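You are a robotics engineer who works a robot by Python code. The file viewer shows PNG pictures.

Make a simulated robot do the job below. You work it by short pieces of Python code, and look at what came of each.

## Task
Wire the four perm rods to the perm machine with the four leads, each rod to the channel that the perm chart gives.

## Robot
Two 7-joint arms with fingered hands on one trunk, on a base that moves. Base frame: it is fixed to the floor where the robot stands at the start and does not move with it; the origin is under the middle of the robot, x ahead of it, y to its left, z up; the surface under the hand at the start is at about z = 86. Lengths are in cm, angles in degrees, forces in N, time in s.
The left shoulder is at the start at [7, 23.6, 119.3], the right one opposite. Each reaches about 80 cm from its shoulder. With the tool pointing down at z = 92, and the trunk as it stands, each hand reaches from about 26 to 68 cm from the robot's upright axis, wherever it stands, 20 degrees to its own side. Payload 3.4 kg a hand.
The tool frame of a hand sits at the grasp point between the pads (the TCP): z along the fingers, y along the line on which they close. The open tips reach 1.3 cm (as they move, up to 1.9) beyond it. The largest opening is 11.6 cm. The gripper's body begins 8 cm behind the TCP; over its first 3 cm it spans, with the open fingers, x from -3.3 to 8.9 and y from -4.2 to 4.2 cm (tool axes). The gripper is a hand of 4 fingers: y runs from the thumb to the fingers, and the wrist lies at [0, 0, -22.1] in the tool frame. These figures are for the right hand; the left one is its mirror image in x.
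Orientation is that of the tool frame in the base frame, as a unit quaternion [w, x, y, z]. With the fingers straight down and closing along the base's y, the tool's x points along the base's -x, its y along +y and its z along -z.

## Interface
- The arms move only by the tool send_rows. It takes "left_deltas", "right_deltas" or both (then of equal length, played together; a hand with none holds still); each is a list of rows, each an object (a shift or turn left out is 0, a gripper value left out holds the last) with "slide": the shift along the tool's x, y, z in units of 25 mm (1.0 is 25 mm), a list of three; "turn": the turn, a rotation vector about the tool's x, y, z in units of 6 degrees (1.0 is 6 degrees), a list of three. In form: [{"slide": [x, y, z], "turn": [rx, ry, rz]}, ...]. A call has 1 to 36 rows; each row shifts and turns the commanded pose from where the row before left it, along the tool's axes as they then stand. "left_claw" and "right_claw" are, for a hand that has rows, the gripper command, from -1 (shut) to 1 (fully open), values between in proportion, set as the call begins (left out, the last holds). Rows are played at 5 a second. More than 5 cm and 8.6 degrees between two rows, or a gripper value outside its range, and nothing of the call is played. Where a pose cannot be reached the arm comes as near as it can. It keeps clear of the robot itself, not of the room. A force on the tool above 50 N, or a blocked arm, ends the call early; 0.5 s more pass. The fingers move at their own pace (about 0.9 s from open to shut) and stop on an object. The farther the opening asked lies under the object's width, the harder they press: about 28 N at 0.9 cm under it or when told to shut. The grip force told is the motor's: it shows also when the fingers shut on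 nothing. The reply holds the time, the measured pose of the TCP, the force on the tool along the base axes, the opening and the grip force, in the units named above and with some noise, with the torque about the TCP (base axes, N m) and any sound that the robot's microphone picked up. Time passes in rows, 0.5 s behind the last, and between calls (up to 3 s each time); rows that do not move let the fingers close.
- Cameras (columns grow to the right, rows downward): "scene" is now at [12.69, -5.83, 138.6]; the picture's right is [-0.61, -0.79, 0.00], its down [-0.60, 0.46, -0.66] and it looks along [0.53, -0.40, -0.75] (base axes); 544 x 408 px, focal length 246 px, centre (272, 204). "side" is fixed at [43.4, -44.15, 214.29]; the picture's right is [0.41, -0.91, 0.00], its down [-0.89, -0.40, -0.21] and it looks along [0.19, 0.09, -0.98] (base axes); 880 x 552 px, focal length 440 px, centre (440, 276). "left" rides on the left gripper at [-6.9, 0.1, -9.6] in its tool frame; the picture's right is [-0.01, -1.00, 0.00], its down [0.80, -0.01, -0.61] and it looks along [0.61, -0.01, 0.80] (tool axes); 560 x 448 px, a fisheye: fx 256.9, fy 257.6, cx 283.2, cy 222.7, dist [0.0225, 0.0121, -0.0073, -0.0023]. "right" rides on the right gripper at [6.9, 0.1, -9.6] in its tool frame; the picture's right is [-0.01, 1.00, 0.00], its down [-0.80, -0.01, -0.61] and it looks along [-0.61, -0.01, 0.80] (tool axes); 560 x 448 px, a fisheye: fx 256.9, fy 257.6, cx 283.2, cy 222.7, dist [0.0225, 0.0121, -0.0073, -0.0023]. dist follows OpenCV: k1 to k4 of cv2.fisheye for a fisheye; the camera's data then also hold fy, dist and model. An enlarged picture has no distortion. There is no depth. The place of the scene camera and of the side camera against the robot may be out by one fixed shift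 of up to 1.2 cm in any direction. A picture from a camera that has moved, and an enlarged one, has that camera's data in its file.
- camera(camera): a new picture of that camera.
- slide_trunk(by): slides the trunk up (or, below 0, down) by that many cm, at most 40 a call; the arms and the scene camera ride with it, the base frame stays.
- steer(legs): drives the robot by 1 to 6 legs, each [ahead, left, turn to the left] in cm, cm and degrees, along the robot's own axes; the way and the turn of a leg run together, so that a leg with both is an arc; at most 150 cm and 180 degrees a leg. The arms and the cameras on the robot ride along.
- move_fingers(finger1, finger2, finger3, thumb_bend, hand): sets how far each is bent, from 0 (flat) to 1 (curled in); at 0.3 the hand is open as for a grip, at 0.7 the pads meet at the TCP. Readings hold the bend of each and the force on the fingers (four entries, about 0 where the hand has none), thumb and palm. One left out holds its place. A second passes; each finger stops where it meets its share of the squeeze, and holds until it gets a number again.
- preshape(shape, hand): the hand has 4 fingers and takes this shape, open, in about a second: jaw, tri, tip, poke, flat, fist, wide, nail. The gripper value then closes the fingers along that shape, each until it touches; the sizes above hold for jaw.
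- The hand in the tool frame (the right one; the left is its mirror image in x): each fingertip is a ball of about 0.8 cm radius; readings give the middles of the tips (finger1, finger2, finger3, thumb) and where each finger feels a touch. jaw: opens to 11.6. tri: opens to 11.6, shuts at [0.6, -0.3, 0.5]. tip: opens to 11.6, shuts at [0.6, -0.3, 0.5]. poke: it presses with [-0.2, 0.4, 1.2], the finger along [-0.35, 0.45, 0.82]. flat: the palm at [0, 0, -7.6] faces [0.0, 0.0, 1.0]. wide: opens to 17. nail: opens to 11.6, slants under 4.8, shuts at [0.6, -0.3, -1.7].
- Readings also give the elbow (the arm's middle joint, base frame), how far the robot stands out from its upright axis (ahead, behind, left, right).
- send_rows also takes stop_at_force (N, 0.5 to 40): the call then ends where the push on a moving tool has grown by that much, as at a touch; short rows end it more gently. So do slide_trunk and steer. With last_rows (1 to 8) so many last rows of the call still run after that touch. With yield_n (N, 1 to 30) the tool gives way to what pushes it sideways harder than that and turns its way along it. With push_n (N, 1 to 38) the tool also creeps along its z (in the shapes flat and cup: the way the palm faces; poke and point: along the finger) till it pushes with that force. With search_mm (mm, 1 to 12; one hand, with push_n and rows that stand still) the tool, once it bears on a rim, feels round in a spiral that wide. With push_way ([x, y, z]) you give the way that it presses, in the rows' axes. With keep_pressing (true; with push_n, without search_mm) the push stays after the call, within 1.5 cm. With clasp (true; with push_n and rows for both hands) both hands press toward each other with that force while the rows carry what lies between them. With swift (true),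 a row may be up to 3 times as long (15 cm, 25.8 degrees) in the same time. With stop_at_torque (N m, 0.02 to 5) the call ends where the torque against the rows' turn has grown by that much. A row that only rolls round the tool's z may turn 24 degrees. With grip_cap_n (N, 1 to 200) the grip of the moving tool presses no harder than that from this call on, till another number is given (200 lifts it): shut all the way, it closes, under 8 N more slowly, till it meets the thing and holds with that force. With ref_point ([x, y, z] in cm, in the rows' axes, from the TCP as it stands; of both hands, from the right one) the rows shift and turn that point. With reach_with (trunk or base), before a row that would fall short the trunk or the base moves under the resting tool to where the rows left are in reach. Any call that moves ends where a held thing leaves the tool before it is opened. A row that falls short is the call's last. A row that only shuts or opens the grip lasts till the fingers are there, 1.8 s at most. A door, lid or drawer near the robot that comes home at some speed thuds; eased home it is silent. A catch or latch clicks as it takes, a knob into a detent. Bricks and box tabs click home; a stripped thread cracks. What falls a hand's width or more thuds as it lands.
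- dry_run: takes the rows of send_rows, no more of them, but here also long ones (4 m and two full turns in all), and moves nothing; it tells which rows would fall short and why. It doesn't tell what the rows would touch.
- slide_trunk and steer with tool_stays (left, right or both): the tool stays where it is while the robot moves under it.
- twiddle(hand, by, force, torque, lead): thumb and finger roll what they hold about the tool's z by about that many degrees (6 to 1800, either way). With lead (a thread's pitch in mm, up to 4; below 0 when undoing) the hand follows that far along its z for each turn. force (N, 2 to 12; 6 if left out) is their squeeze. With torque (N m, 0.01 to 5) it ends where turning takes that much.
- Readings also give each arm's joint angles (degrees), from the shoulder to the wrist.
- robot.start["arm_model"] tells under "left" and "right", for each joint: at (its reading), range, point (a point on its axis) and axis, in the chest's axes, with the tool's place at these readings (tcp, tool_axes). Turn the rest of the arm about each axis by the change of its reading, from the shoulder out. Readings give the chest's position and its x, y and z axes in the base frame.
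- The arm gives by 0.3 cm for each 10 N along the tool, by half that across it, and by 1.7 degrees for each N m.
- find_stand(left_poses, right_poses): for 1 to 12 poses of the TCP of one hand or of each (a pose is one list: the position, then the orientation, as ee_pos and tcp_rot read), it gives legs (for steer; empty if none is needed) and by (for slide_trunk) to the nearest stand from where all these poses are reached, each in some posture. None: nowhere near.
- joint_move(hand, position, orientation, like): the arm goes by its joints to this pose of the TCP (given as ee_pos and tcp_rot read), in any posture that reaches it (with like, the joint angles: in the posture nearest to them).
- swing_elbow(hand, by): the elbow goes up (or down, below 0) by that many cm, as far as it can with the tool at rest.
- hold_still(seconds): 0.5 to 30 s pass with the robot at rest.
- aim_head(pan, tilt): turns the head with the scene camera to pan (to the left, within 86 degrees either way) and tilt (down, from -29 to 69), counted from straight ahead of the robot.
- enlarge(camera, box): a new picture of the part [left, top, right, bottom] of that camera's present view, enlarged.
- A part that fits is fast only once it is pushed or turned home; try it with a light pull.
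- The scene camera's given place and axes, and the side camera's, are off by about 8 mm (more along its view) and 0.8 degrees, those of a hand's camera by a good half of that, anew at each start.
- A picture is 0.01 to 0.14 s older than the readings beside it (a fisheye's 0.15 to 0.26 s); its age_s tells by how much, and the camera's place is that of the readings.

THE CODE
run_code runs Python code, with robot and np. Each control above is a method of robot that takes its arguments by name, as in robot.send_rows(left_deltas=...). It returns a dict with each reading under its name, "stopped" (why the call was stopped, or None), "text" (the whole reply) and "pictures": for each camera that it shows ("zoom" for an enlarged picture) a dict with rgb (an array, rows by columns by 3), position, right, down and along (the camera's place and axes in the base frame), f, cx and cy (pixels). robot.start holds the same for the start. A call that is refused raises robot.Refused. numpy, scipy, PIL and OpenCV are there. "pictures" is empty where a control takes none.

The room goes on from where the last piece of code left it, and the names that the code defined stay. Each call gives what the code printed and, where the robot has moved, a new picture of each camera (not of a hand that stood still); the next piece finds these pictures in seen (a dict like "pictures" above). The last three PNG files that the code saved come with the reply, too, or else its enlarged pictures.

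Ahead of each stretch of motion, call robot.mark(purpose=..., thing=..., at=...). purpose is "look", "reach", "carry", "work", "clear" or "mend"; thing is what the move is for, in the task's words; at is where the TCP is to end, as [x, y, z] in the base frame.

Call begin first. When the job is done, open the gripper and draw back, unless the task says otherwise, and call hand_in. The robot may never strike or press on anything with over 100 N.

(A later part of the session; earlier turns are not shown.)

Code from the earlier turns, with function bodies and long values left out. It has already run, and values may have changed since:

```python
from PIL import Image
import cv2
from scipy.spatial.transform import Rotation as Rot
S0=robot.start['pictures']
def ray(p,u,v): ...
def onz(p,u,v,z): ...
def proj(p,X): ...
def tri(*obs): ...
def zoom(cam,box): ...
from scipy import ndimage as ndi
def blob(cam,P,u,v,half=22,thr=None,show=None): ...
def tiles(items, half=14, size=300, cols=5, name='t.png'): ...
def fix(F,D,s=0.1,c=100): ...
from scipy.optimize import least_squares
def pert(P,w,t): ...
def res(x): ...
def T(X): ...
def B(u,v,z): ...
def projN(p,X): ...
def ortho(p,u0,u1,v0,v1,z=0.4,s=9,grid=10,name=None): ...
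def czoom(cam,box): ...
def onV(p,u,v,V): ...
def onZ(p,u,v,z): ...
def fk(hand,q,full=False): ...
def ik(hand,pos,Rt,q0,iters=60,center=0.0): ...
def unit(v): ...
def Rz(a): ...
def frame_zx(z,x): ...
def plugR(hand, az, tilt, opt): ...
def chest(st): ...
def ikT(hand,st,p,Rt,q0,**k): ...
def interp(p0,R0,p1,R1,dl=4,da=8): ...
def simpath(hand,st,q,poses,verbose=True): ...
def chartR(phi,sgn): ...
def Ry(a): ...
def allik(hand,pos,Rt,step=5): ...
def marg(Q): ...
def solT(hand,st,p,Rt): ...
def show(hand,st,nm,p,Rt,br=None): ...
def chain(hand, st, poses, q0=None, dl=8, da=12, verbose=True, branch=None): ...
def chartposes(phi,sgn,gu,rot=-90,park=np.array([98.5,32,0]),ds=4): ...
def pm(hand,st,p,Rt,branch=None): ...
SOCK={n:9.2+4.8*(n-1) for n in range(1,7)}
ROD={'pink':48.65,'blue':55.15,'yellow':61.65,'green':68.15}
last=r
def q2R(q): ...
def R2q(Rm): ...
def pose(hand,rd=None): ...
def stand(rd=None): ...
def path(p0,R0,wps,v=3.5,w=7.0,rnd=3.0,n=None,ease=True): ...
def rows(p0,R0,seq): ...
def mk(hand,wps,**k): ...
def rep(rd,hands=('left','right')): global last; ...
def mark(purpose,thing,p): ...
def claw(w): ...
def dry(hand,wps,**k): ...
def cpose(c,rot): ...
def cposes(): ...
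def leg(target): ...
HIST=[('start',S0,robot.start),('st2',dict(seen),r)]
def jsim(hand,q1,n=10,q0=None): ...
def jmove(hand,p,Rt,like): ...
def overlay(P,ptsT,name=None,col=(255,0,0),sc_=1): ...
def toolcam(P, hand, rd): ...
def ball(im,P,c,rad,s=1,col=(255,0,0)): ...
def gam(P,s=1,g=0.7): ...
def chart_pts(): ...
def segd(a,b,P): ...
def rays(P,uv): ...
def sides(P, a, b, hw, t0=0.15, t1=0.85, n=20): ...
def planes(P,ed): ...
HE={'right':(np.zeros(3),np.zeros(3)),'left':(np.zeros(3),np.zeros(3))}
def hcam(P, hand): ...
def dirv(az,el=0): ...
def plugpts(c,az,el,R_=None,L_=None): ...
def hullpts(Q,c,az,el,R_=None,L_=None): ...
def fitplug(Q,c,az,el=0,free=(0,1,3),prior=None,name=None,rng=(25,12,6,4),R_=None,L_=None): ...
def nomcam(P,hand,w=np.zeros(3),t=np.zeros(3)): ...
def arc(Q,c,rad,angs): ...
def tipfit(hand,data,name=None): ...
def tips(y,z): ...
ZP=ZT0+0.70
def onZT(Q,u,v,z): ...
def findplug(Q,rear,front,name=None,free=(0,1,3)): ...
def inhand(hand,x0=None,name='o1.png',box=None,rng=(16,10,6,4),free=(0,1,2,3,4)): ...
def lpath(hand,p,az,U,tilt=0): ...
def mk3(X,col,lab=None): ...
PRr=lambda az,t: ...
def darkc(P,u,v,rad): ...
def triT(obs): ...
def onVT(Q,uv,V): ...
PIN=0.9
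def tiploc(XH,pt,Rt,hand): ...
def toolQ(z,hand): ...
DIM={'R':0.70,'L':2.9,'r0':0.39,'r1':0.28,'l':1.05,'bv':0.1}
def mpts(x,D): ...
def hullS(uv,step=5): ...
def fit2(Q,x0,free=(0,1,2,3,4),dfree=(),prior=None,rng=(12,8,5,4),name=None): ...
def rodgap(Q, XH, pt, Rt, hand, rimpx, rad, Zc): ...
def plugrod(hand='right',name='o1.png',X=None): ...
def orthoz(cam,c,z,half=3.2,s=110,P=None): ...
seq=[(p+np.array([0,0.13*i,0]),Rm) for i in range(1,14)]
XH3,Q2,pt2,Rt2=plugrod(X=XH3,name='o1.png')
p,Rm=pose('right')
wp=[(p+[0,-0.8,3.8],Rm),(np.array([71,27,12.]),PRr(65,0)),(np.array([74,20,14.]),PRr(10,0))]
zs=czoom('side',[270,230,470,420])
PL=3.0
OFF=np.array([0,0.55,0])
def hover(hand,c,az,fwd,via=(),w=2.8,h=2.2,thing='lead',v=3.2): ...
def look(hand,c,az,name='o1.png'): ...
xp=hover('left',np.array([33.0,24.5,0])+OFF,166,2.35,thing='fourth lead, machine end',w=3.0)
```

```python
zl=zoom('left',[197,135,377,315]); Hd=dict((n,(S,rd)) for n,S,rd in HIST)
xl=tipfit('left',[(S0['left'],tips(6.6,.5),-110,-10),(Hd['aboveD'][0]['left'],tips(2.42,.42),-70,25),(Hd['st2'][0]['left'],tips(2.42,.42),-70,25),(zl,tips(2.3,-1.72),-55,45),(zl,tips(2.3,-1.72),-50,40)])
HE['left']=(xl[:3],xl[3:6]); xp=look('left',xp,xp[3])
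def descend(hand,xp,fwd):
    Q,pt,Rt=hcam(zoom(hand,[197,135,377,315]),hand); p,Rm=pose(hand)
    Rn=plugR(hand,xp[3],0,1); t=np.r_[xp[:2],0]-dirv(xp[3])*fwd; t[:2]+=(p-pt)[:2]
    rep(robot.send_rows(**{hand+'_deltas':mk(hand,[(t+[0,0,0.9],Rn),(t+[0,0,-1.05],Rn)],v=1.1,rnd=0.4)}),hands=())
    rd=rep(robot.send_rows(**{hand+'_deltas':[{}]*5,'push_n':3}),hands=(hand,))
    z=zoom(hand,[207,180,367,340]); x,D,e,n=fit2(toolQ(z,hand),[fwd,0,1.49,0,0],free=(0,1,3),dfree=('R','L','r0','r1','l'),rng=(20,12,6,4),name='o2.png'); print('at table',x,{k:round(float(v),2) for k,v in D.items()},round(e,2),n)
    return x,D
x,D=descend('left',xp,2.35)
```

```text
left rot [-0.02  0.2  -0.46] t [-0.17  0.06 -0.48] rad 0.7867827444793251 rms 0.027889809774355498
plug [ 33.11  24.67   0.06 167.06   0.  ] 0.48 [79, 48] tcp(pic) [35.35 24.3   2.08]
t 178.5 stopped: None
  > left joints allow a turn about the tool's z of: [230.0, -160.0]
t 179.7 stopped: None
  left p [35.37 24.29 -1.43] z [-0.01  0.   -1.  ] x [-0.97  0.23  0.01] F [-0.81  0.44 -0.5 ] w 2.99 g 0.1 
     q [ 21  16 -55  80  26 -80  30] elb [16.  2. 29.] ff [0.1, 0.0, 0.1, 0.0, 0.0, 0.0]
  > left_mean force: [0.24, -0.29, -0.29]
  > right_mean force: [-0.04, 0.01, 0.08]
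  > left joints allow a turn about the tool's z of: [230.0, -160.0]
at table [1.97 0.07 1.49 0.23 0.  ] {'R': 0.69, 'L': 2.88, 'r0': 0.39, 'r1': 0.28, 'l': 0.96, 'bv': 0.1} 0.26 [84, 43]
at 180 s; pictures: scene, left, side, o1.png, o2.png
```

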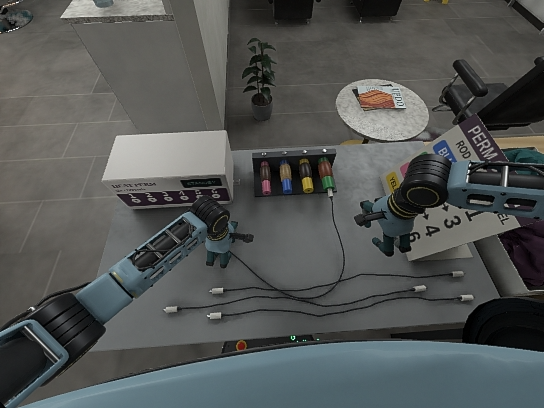

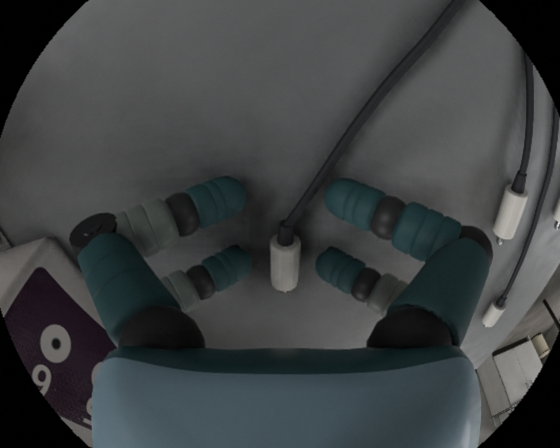

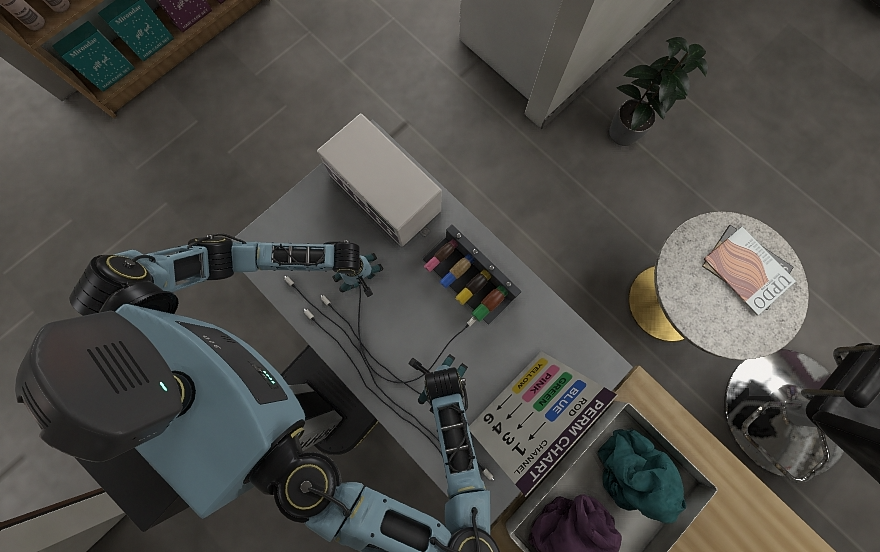

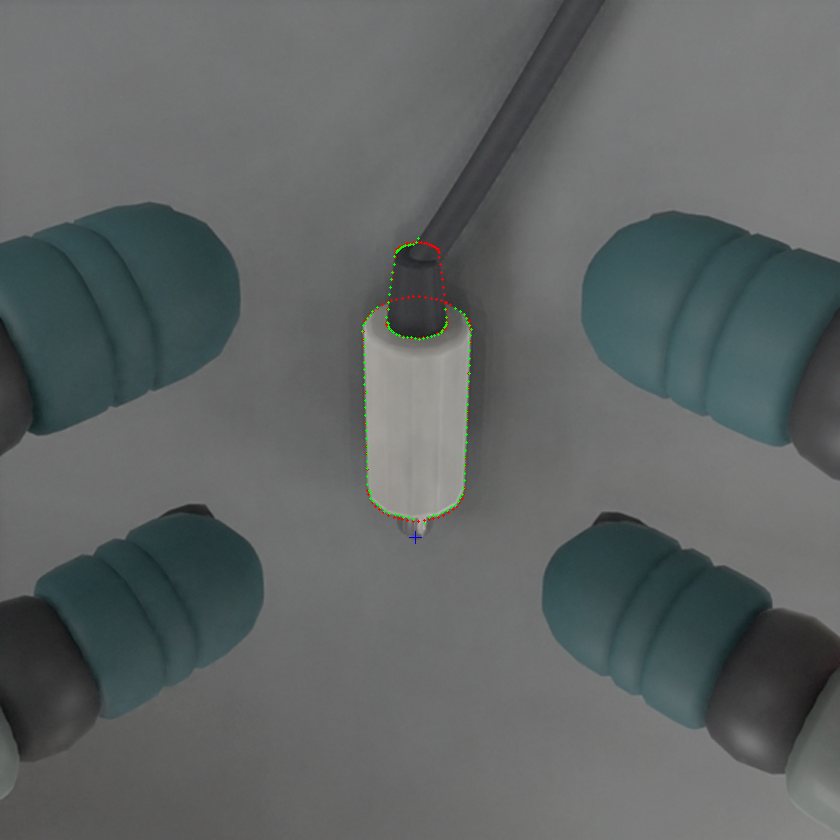

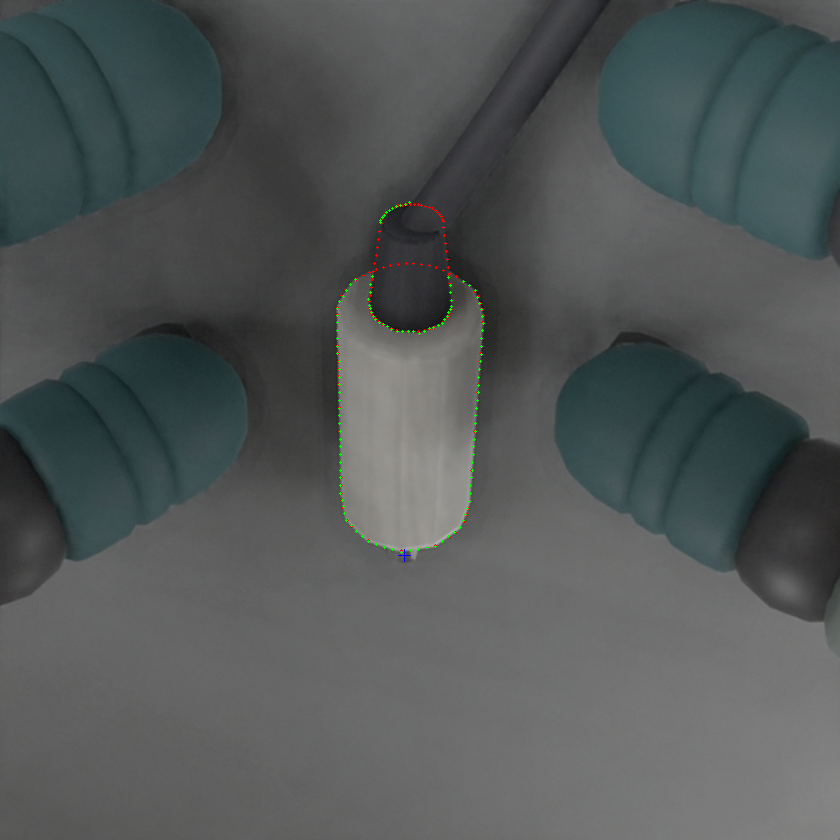

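```python
r=rep(robot.send_rows(left_deltas=[{}]*4,push_n=3),hands=('left',))
z=zoom('left',[207,180,367,340]); x,D,e,n=fit2(toolQ(z,'left'),[2.3,0,1.49,0,0],free=(0,1,3),dfree=('R','L','r0','r1','l'),rng=(20,12,6,4),name='o2.png'); print('at table',x,{k:round(float(v),2) for k,v in D.items()},round(e,2),n)
```

```text
t 180.7 stopped: None
  left p [35.41 24.17 -1.56] z [-0.  0. -1.] x [-0.97  0.23  0.  ] F [ 0.04 -0.09  4.7 ] w 3.03 g 0.0 
     q [ 21  16 -55  80  26 -80  30] elb [16.  2. 28.] ff [1.2, 0.6, 0.1, 0.1, 1.6, 0.1]
  > left_mean force: [0.2, -0.19, 3.05]
  > left_touch: [[-2.06, 2.15, -0.77], [1.6, 2.19, -0.7], -, [-2.0, -2.01, -0.84]]
  > right_mean force: [0.07, 0.09, -0.23]
  > left joints allow a turn about the tool's z of: [230.0, -160.0]
at table [2.1  0.02 1.49 0.25 0.  ] {'R': 0.7, 'L': 2.93, 'r0': 0.39, 'r1': 0.28, 'l': 0.98, 'bv': 0.1} 0.25 [87, 44]
at 181 s; pictures: scene, side, o2.png
```

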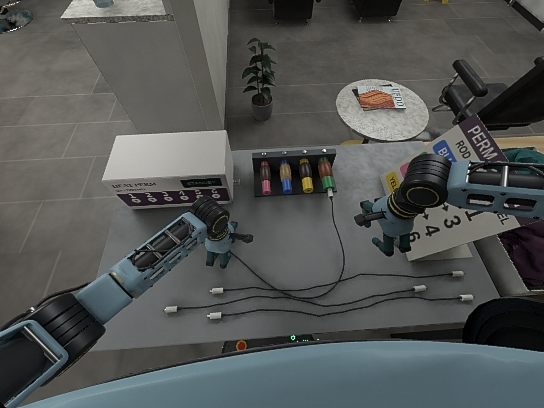

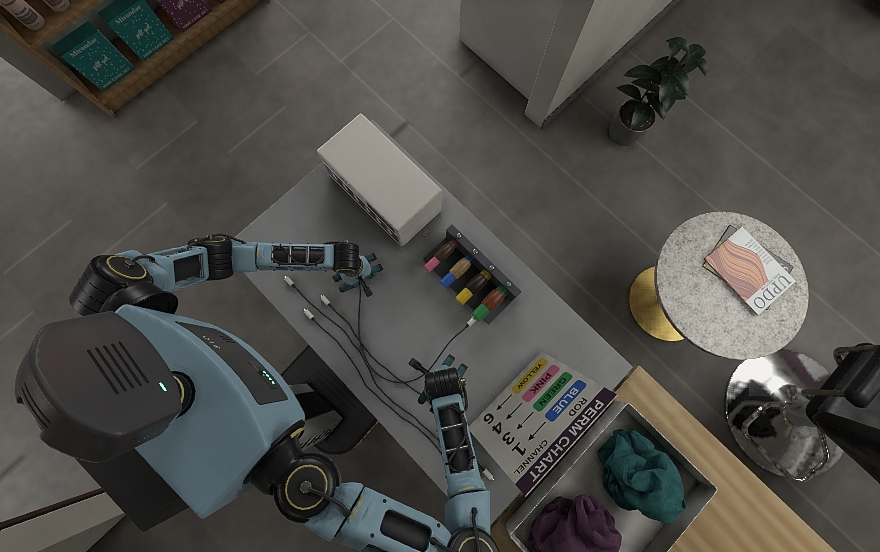

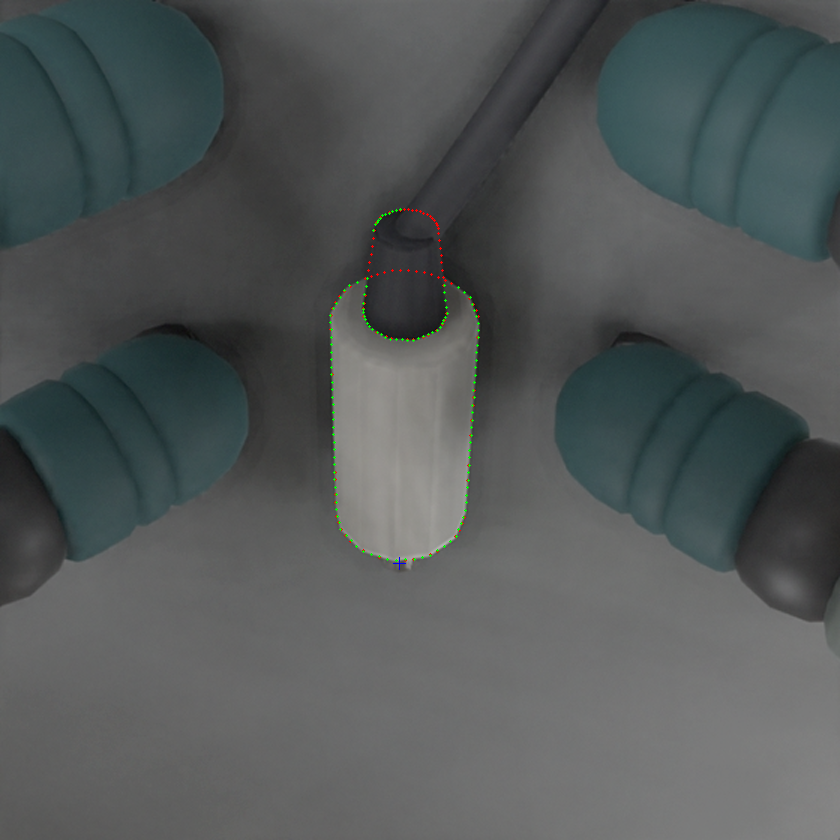

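```python
DIMS={'right':dict(DIM),'left':{k:float(v) for k,v in D.items()}}
def usedim(hand):
    global PL; DIM.update(DIMS[hand]); PL=DIM['L']
def pinch(hand,x0,name='o2.png'):
    usedim(hand)
    rd=rep(robot.send_rows(**{hand+'_deltas':[{}]*5,hand+'_claw':claw(0.55),'grip_cap_n':6,'push_n':2.5}),hands=(hand,))
    z=zoom(hand,[207,180,367,340]); x,_,e,n=fit2(toolQ(z,hand),x0,prior={0:.5,2:.15,4:8},rng=(16,10,6,4),name=name); print('in hand',x,round(e,2),n); return x,rd
def pretcp(hand,X,hole,gap,az=90,tilt=0):
    Rt=plugR(hand,az,tilt,1); tip,d=tiploc(X,np.zeros(3),Rt,hand); return np.array(hole)-[0,gap,0]-tip,Rt
HOLE={n:np.array([SOCK[n]+0.03,39.45,4.72]) for n in SOCK}; HOLE.update({k:np.array([u+0.03,39.4,4.78]) for k,u in ROD.items()})
XL,r=pinch('left',x)
ff=r['left_finger forces']
if ff[1]>2.5 and ff[2]>2.5:
    p,Rm=pose('left'); t,Rt=pretcp('left',XL,HOLE[3],1.7)
    mark('carry','fourth lead to channel 3',t+[0,2.6,0])
    wp=[(p+[0,0,2.2],Rm),(np.array([27,26,3.6]),plugR('left',135,0,1)),(t-[0,2.5,0],plugR('left',94,0,1)),(t,Rt)]
    r=rep(robot.send_rows(left_deltas=mk('left',wp,v=2.4,w=7.5,rnd=1.2)+[{},{}]),hands=('left',))
    zS=zoom('left',[150,190,430,400]); zI=zoom('left',[207,190,367,350])
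    XL,_,e,n=fit2(toolQ(zI,'left'),XL,prior={0:.4,2:.15,4:8},rng=(16,10,6,4),name='o1.png'); print(XL,e,n); Image.fromarray(gam(zS,1.6)).save('o3.png')
```

```text
t 182.0 stopped: stopped in row 4 (left hand): the held thing left the tool; the commanded pose is now the measured one
  left p [35.4  24.19 -1.59] z [-0.01 -0.   -1.  ] x [-0.97  0.23  0.01] F [0.37 0.14 0.1 ] w 0.76 g 6.2 
     q [ 21  16 -55  80  26 -80  30] elb [16.  2. 28.] ff [0.0, 5.3, 5.1, 0.0, 0.0, 0.0]
  > left_mean force: [0.1, -0.06, 1.42]
  > left_touch: [-, [1.78, 0.72, -1.56], [1.95, -0.7, -1.72], -]
  > right_mean force: [-0.05, -0.16, -0.16]
  > left joints allow a turn about the tool's z of: [230.0, -160.0]
  > stopped in row 4 (left hand): the held thing left the tool; the commanded pose is now the measured one
in hand [2.09 0.02 1.5  7.26 0.27] 0.28 [55, 32]
t 185.7 stopped: None
  left p [18.98 33.22  3.33] z [ 0.  0. -1.] x [-0.  1.  0.] F [-1.    0.36 -0.3 ] w 0.52 g 0.1 
     q [ 38  34 -58  71  52 -74 -64] elb [ 8.  6. 35.] ff [0.0, 10.6, 10.7, 0.0, 0.0, 0.0]
  > left_mean force: [0.13, 0.29, -0.17]
  > left_touch: [-, [1.81, 0.74, -1.5], [1.93, -0.79, -1.47], -]
  > right_mean force: [-0.18, 0.01, 0.29]
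  > left joints allow a turn about the tool's z of: [110.0, -270.0]
[ 2.1   0.04  1.27  4.46 -0.14] 0.30792798314682057 [49, 58]
at 186 s; pictures: scene, left, side, o2.png, o1.png, o3.png
```

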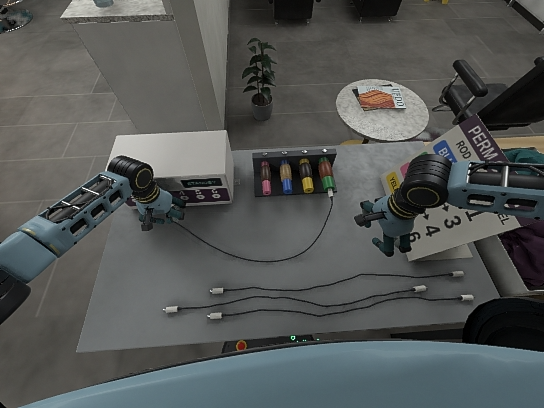

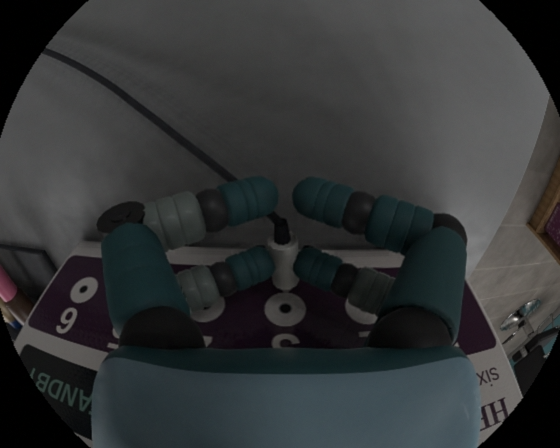

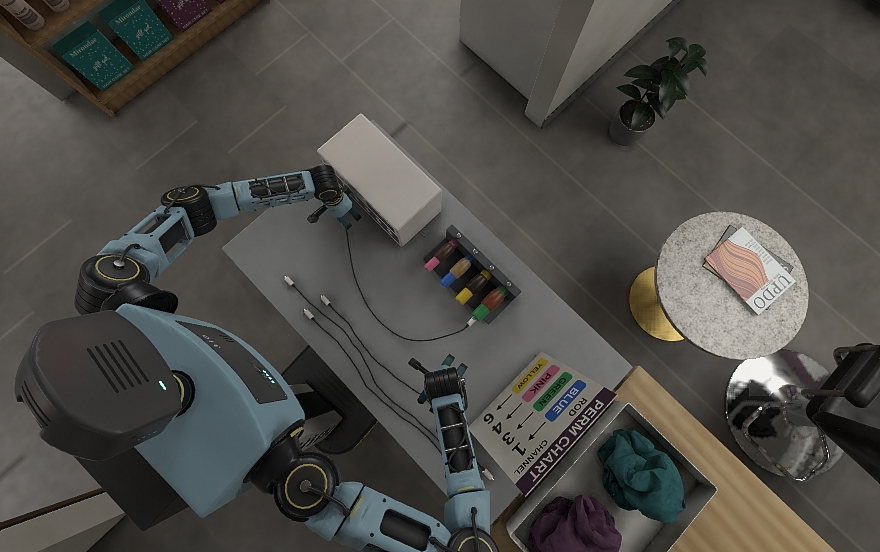

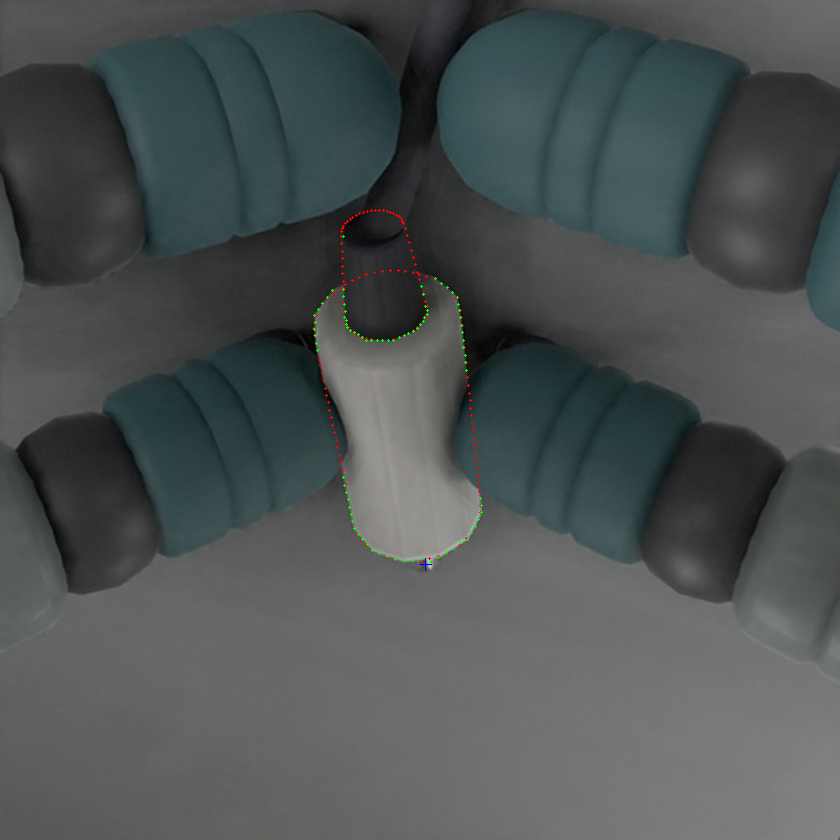

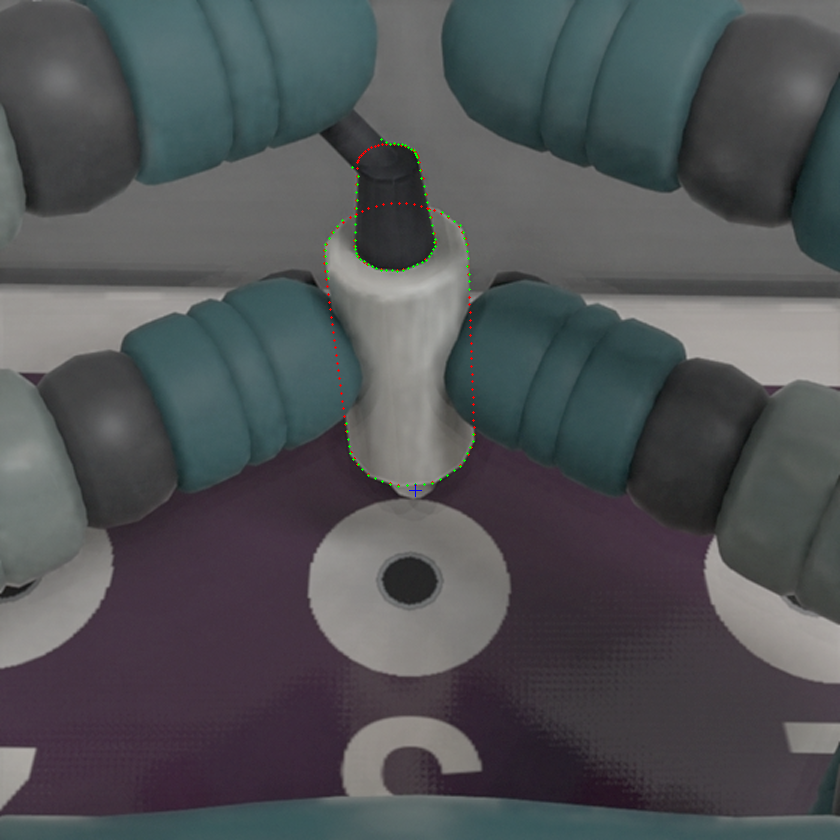

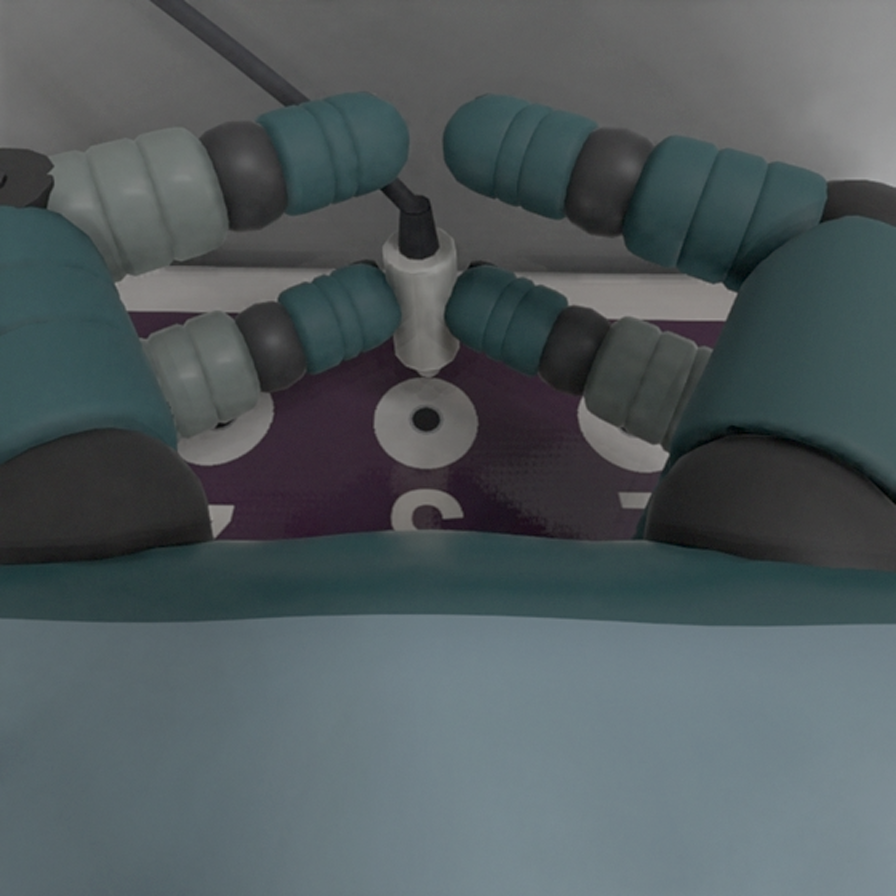

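```python
def rangeby(Q,pa,pb,du):
    Vs=np.linspace(38,41,61); sp=[abs(onVT(Q,pa,V)[0]-onVT(Q,pb,V)[0]) for V in Vs]; return float(np.interp(du,sp,Vs))
QI,pt,Rt=hcam(zI,'left'); hc=darkc(zI,409.5/1.5,580/1.5,17)[0]
V1=rangeby(QI,(113/1.5,572/1.5),(510/1.5,586/1.5),4.8); V2=rangeby(QI,(308/1.5,583/1.5),(705/1.5,585/1.5),4.8)
Qf=hcam(seen['left'],'left')[0]; h6=darkc(seen['left'],83,290,3)[0]; h3=darkc(seen['left'],285,309,4)[0]; V3=rangeby(Qf,h6,h3,14.4)
print(V1,V2,V3,[onVT(QI,hc,V) for V in (V1,V3,39.45)],'tip',tiploc(XL,pt,Rt,'left'),pt)
def feed(hand,X,pt,Rt,hole,dyaw=0,dpitch=0,extra=0.75,force=5,dz=0.0):
    # bring the pin to the hole (picture's frame), then creep in
    p,Rm=pose(hand); dR=Rz(dyaw)@Rot.from_euler('x',dpitch,degrees=True).as_matrix()
    tip0,_=tiploc(X,pt,Rt,hand); arm=tip0-pt; dl=np.array(hole)+[0,0,dz]-tip0; seq=[]
    for s,s2 in ((0.3,0.5),(0.65,1),(1,1)):
        Rs=Rot.from_rotvec(Rot.from_matrix(dR).as_rotvec()*s2).as_matrix()
        seq.append((p+arm-Rs@arm+np.array([dl[0]*s2,(dl[1]-0.4)*s,dl[2]*s2]),Rs@Rm))
    seq+=[(seq[-1][0]+np.array([0,0.17*i,0]),seq[-1][1]) for i in range(1,int((0.4+extra+0.5)/0.17)+1)]
    print('shift',dl)
    return rep(robot.send_rows(**{hand+'_deltas':rows(p,Rm,seq),'stop_at_force':force}),hands=(hand,))
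Vh=0.6*np.clip(np.median([V1,V2,V3]),38.9,39.9)+0.4*39.4; hole=onVT(QI,hc,Vh); print(hole)
mark('work','fourth lead into channel 3',(18.9,35.6,3.3))
r=feed('left',XL,pt,Rt,hole,dyaw=-3,dpitch=1.5,dz=0.05)
zI2=zoom('left',[207,190,367,350]); Q2,pt2,Rt2=hcam(zI2,'left')
XL2,_,e,n=fit2(toolQ(zI2,'left'),XL,prior={0:.5,2:.2,4:8},rng=(22,12,6,4),name='o1.png'); print(XL2,e,n,tiploc(XL2,pt2,Rt2,'left'))
```

```text
38.90296072986758 38.90327794506012 38.83367518931963 [array([18.8 , 38.9 ,  4.96]), array([18.8 , 38.83,  5.01]), array([18.78, 39.45,  4.6 ])] tip (array([18.76, 37.59,  4.63]), array([-0.08,  1.  ,  0.  ])) [18.99 33.14  3.35]
[18.79 39.1   4.83]
shift [0.03 1.51 0.25]
t 188.1 stopped: stopped in row 10 (left hand): the force on the tool changed by as much as was asked; the commanded pose now lies on the row's line, as far along as the tool got
  left p [18.79 35.24  3.31] z [ 0.    0.03 -1.  ] x [0.05 1.   0.03] F [-1.42 -0.76  0.5 ] w 0.5 g 0.1 
     q [ 40  32 -59  66  52 -73 -69] elb [ 9.  7. 35.] ff [0.0, 13.6, 14.0, 0.0, 0.0, 0.0]
  > left_touch: [-, [1.87, 0.71, -1.47], [1.88, -0.72, -1.44], -]
  > left joints allow a turn about the tool's z of: [110.0, -280.0]
  > stopped in row 10 (left hand): the force on the tool changed by as much as was asked; the commanded pose now lies on the row's line, as far along as the tool got
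[2.11 0.03 1.24 4.4  3.35] 0.3158661860931554 [33, 58] (array([18.72, 39.49,  4.82]), array([-0.03,  1.  ,  0.08]))
at 188 s; pictures: scene, left, side, o1.png
```

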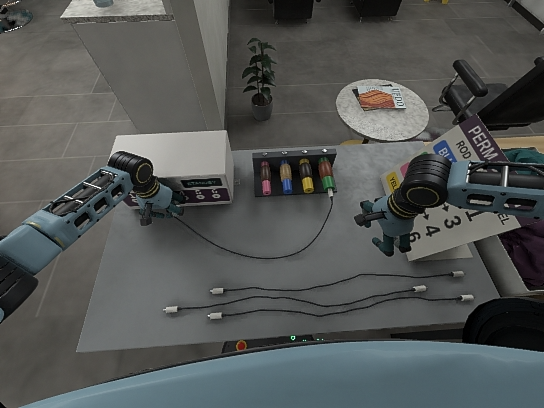

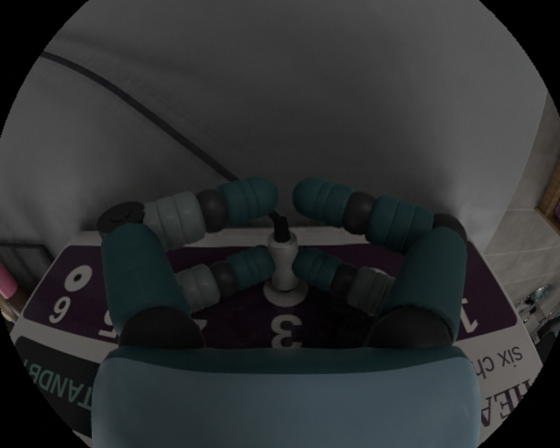

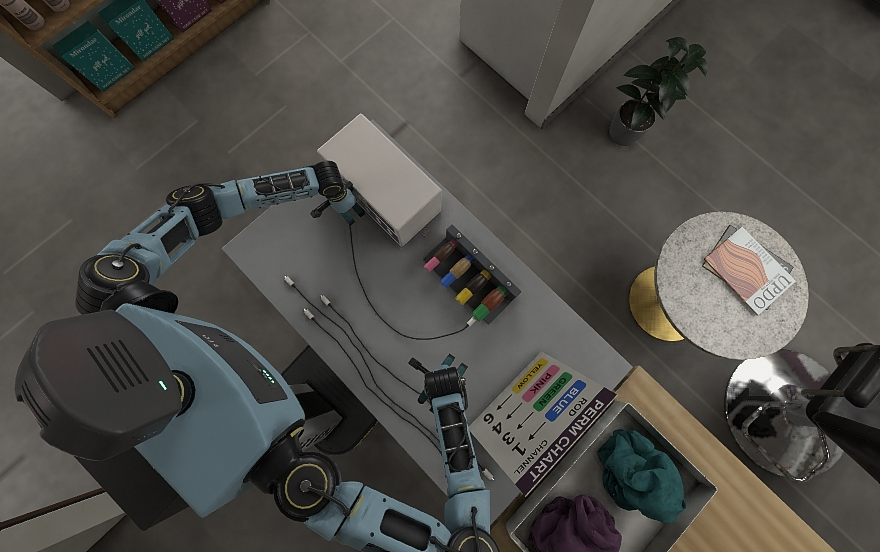

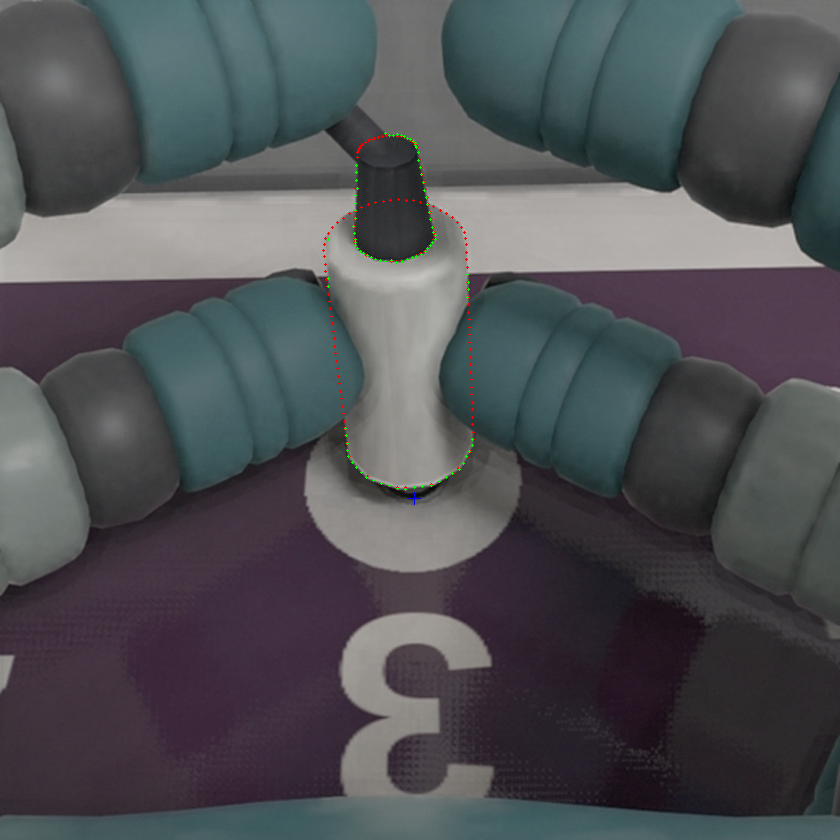

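```python
import inspect
print(pose('left'), last['left_width'], last['left_finger forces'])
z=zoom('left',[187,130,387,330]); Image.fromarray(gam(z,1.5)).save('o1.png')
P=robot.camera(camera='left')['pictures']['left']; Image.fromarray(P['rgb']).save('o2.png')
im=orthoz('side',(18.8,37.3),4.85)
print(type(im))
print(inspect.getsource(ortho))
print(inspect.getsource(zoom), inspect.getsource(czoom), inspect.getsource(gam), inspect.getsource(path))
```

```text
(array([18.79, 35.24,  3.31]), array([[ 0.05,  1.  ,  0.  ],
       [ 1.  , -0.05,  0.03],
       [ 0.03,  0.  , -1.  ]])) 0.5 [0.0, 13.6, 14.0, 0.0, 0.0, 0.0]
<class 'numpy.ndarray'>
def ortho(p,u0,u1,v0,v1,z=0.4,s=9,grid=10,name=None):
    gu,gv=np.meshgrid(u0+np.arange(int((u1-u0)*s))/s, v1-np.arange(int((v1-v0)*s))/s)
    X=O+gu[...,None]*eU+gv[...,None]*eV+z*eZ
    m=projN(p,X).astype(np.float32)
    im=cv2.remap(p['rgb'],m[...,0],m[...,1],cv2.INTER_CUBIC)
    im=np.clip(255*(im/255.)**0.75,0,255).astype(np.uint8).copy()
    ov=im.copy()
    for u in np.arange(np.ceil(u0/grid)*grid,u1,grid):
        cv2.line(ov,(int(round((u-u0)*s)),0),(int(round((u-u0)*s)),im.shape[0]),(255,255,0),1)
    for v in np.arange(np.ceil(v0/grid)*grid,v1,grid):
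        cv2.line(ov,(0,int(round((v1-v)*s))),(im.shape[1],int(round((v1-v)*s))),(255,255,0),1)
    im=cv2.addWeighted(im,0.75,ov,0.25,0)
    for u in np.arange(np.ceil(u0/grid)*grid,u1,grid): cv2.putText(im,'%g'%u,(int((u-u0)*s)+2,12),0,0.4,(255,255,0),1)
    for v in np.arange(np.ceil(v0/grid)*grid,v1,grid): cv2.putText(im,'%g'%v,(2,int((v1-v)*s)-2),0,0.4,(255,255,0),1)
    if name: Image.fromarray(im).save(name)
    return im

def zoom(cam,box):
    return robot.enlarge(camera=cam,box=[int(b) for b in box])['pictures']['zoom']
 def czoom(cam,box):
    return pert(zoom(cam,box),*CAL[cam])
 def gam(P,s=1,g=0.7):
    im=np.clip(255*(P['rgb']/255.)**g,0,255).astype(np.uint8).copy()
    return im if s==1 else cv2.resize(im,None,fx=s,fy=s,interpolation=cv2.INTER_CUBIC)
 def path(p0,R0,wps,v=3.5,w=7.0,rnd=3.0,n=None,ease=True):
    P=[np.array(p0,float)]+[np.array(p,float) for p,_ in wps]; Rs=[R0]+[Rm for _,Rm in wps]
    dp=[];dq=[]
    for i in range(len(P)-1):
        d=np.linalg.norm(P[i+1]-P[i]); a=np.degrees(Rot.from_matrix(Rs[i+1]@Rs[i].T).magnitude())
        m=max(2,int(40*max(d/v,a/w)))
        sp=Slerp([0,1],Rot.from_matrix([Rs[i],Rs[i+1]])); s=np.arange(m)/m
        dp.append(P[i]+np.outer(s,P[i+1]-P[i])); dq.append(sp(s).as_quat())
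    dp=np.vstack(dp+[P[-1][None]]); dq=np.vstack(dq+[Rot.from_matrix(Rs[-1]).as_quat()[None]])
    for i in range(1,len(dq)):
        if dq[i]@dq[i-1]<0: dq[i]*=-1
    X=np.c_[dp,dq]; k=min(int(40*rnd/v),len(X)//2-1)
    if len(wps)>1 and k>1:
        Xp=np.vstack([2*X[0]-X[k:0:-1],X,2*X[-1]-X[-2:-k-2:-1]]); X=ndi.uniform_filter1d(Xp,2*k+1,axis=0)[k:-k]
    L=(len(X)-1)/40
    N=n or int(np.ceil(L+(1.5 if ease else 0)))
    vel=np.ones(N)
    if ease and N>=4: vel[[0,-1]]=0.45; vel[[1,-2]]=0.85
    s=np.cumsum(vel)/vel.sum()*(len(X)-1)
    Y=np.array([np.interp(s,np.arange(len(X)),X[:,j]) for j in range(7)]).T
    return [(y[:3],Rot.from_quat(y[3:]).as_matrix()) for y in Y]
at 188 s; pictures: o1.png, o2.png
```

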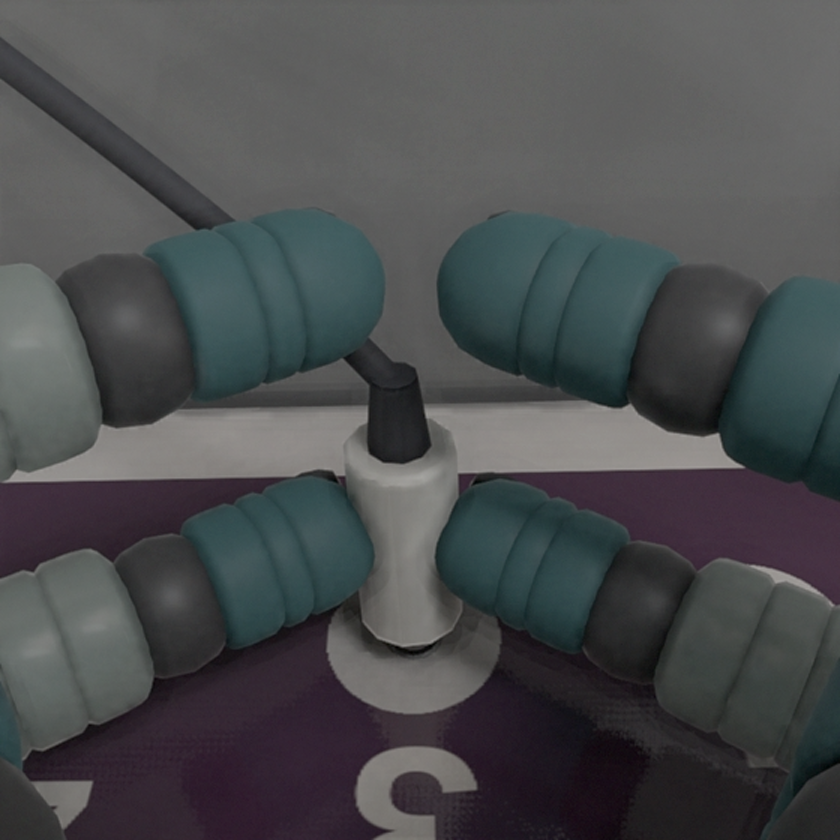

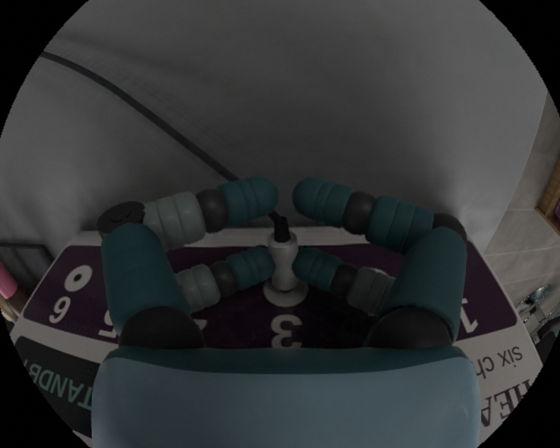

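```python
usedim('left')
z=zoom('left',[237,215,337,315]); Q,pt,Rt=hcam(z,'left')
X,_,e,n=fit2(toolQ(z,'left'),XL2,prior={0:.5,2:.2,4:10},rng=(25,12,6,4),name='o1.png'); print(X,e,n,pt,tiploc(X,pt,Rt,'left'))
print(PL,PIN,DIM,HOLE)
im=orthoz('side',(18.8,37.3),4.85); Image.fromarray(im).save('o2.png')
u,v=proj(seen['scene'],B(18.8,37.5,4.8)); print(u,v)
zz=zoom('scene',[u-40,v-30,u+40,v+30]); Image.fromarray(gam(zz,1.5)).save('o3.png')
```

```text
[2.13 0.03 1.22 4.47 3.36] 0.4636337781910811 [41, 72] [18.72 35.05  3.32] (array([18.72, 39.51,  4.8 ]), array([-0.03,  1.  ,  0.08]))
2.9348213936807155 0.9 {'R': 0.7018645365140393, 'L': 2.9348213936807155, 'r0': 0.3936506182566277, 'r1': 0.284477949185165, 'l': 0.9838439474243392, 'bv': 0.1} {1: array([ 9.23, 39.45,  4.72]), 2: array([14.03, 39.45,  4.72]), 3: array([18.83, 39.45,  4.72]), 4: array([23.63, 39.45,  4.72]), 5: array([28.43, 39.45,  4.72]), 6: array([33.23, 39.45,  4.72]), 'pink': array([48.68, 39.4 ,  4.78]), 'blue': array([55.18, 39.4 ,  4.78]), 'yellow': array([61.68, 39.4 ,  4.78]), 'green': array([68.18, 39.4 ,  4.78])}
172.5313108610623 207.92388216788737
at 188 s; pictures: o1.png, o2.png, o3.png
```

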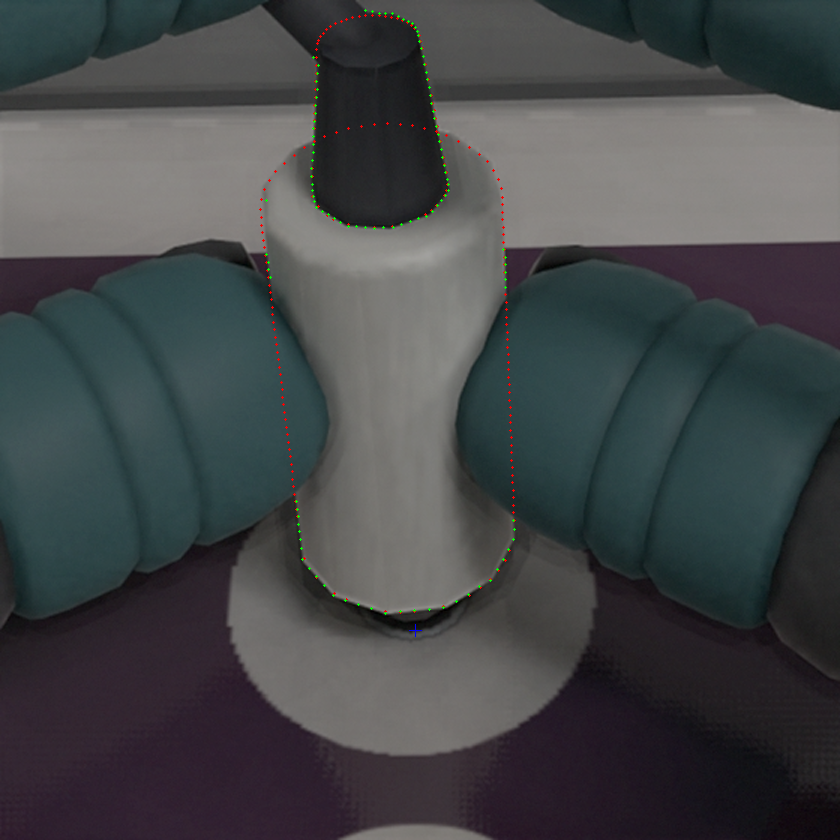

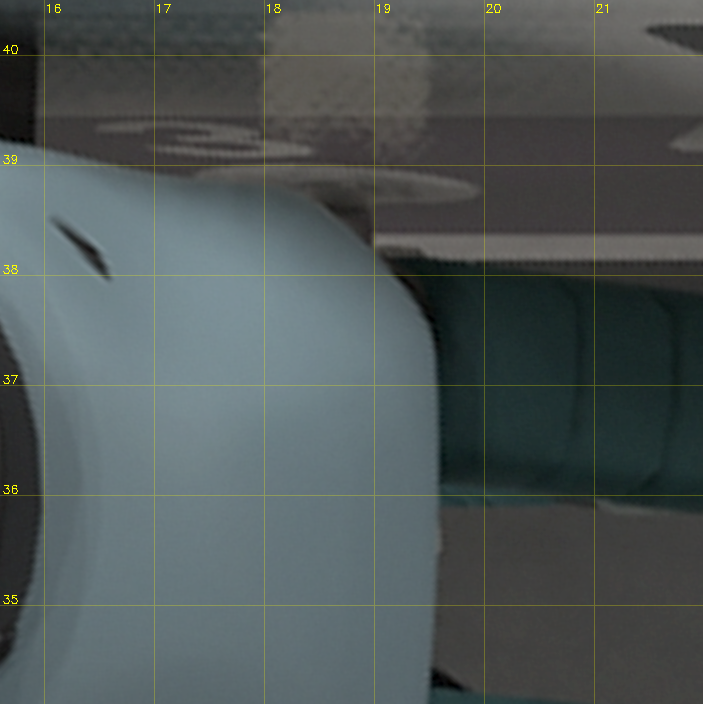

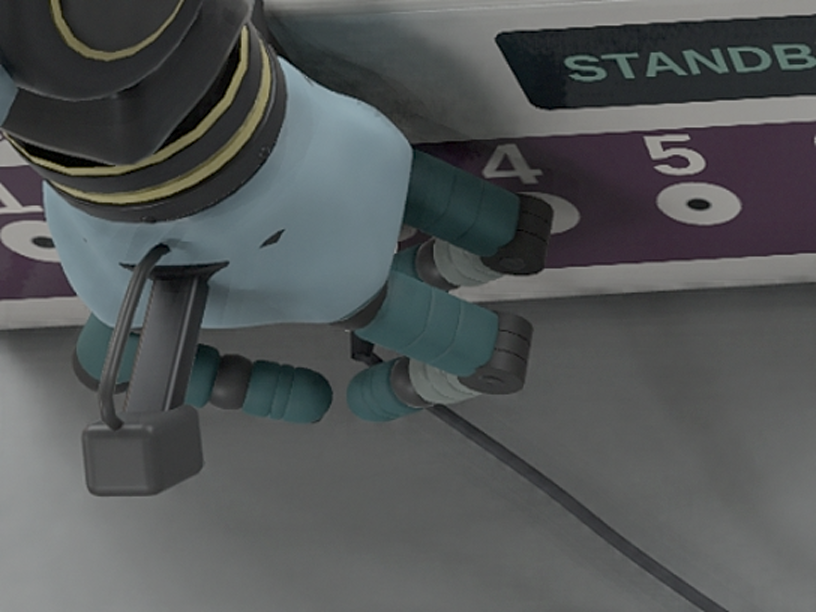

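```python
def ringfit(Q,c0,V,r0=1.3,name=None,ang=(-20,200)):
    g=ndi.gaussian_filter(Q['rgb'].astype(float)[...,1],1.0); x=np.array([c0[0],c0[2],r0]); th=np.radians(np.linspace(*ang,60))
    pts=lambda x: np.c_[x[0]+x[2]*np.cos(th),np.full(len(th),V),x[1]+x[2]*np.sin(th)]
    for k in (30,14,6):
        uv=projN(Q,pts(x)); cen=projN(Q,np.array([x[0],V,x[1]])); tn=np.gradient(uv,axis=0); Nn=np.c_[tn[:,1],-tn[:,0]]; Nn/=np.linalg.norm(Nn,axis=1)[:,None]; Nn*=np.sign(((uv-cen)*Nn).sum(1))[:,None]
        o=np.arange(-k,k+.01,0.25); q=uv[:,None]+o[None,:,None]*Nn[:,None]
        gr=-np.gradient(ndi.map_coordinates(g,[q[...,1],q[...,0]],order=1,mode='nearest'),axis=1); e=q[np.arange(len(q)),gr.argmax(1)]
        so=least_squares(lambda y:((projN(Q,pts(y))-e)*Nn).sum(1),x,loss='cauchy',f_scale=1.5); x=so.x
    if name:
        v=gam(Q,1.5)
        for p_ in projN(Q,pts(x)): cv2.circle(v,tuple(np.round((p_+.5)*1.5-.5).astype(int).tolist()),1,(255,0,0),-1)
        cv2.drawMarker(v,tuple(np.round((projN(Q,np.array([x[0],V,x[1]]))+.5)*1.5-.5).astype(int).tolist()),(0,0,255),cv2.MARKER_CROSS,12,1)
        Image.fromarray(v).save(name)
    return x,np.median(np.abs(so.fun))
tip,d=tiploc(X,pt,Rt,'left')
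for V in (38.9,39.1,39.3,39.5):
    x,e=ringfit(Q,(18.75,V,4.96-(V-38.9)*0.72),V,name='o1.png'); print(V,x,round(e,2),'axis there',tip+d*(V-tip[1])/d[1],'gap',V-(tip-d*0.9)[1])
```

```text
38.9 [18.73  4.94  1.2 ] 0.44 axis there [18.73 38.9   4.75] gap 0.2864064569931202
39.1 [18.74  4.79  1.22] 0.44 axis there [18.73 39.1   4.77] gap 0.486406456993123
39.3 [18.74  4.64  1.25] 0.48 axis there [18.72 39.3   4.78] gap 0.6864064569931188
39.5 [18.75  4.49  1.27] 0.41 axis there [18.72 39.5   4.8 ] gap 0.8864064569931216
at 188 s; pictures: o1.png
```

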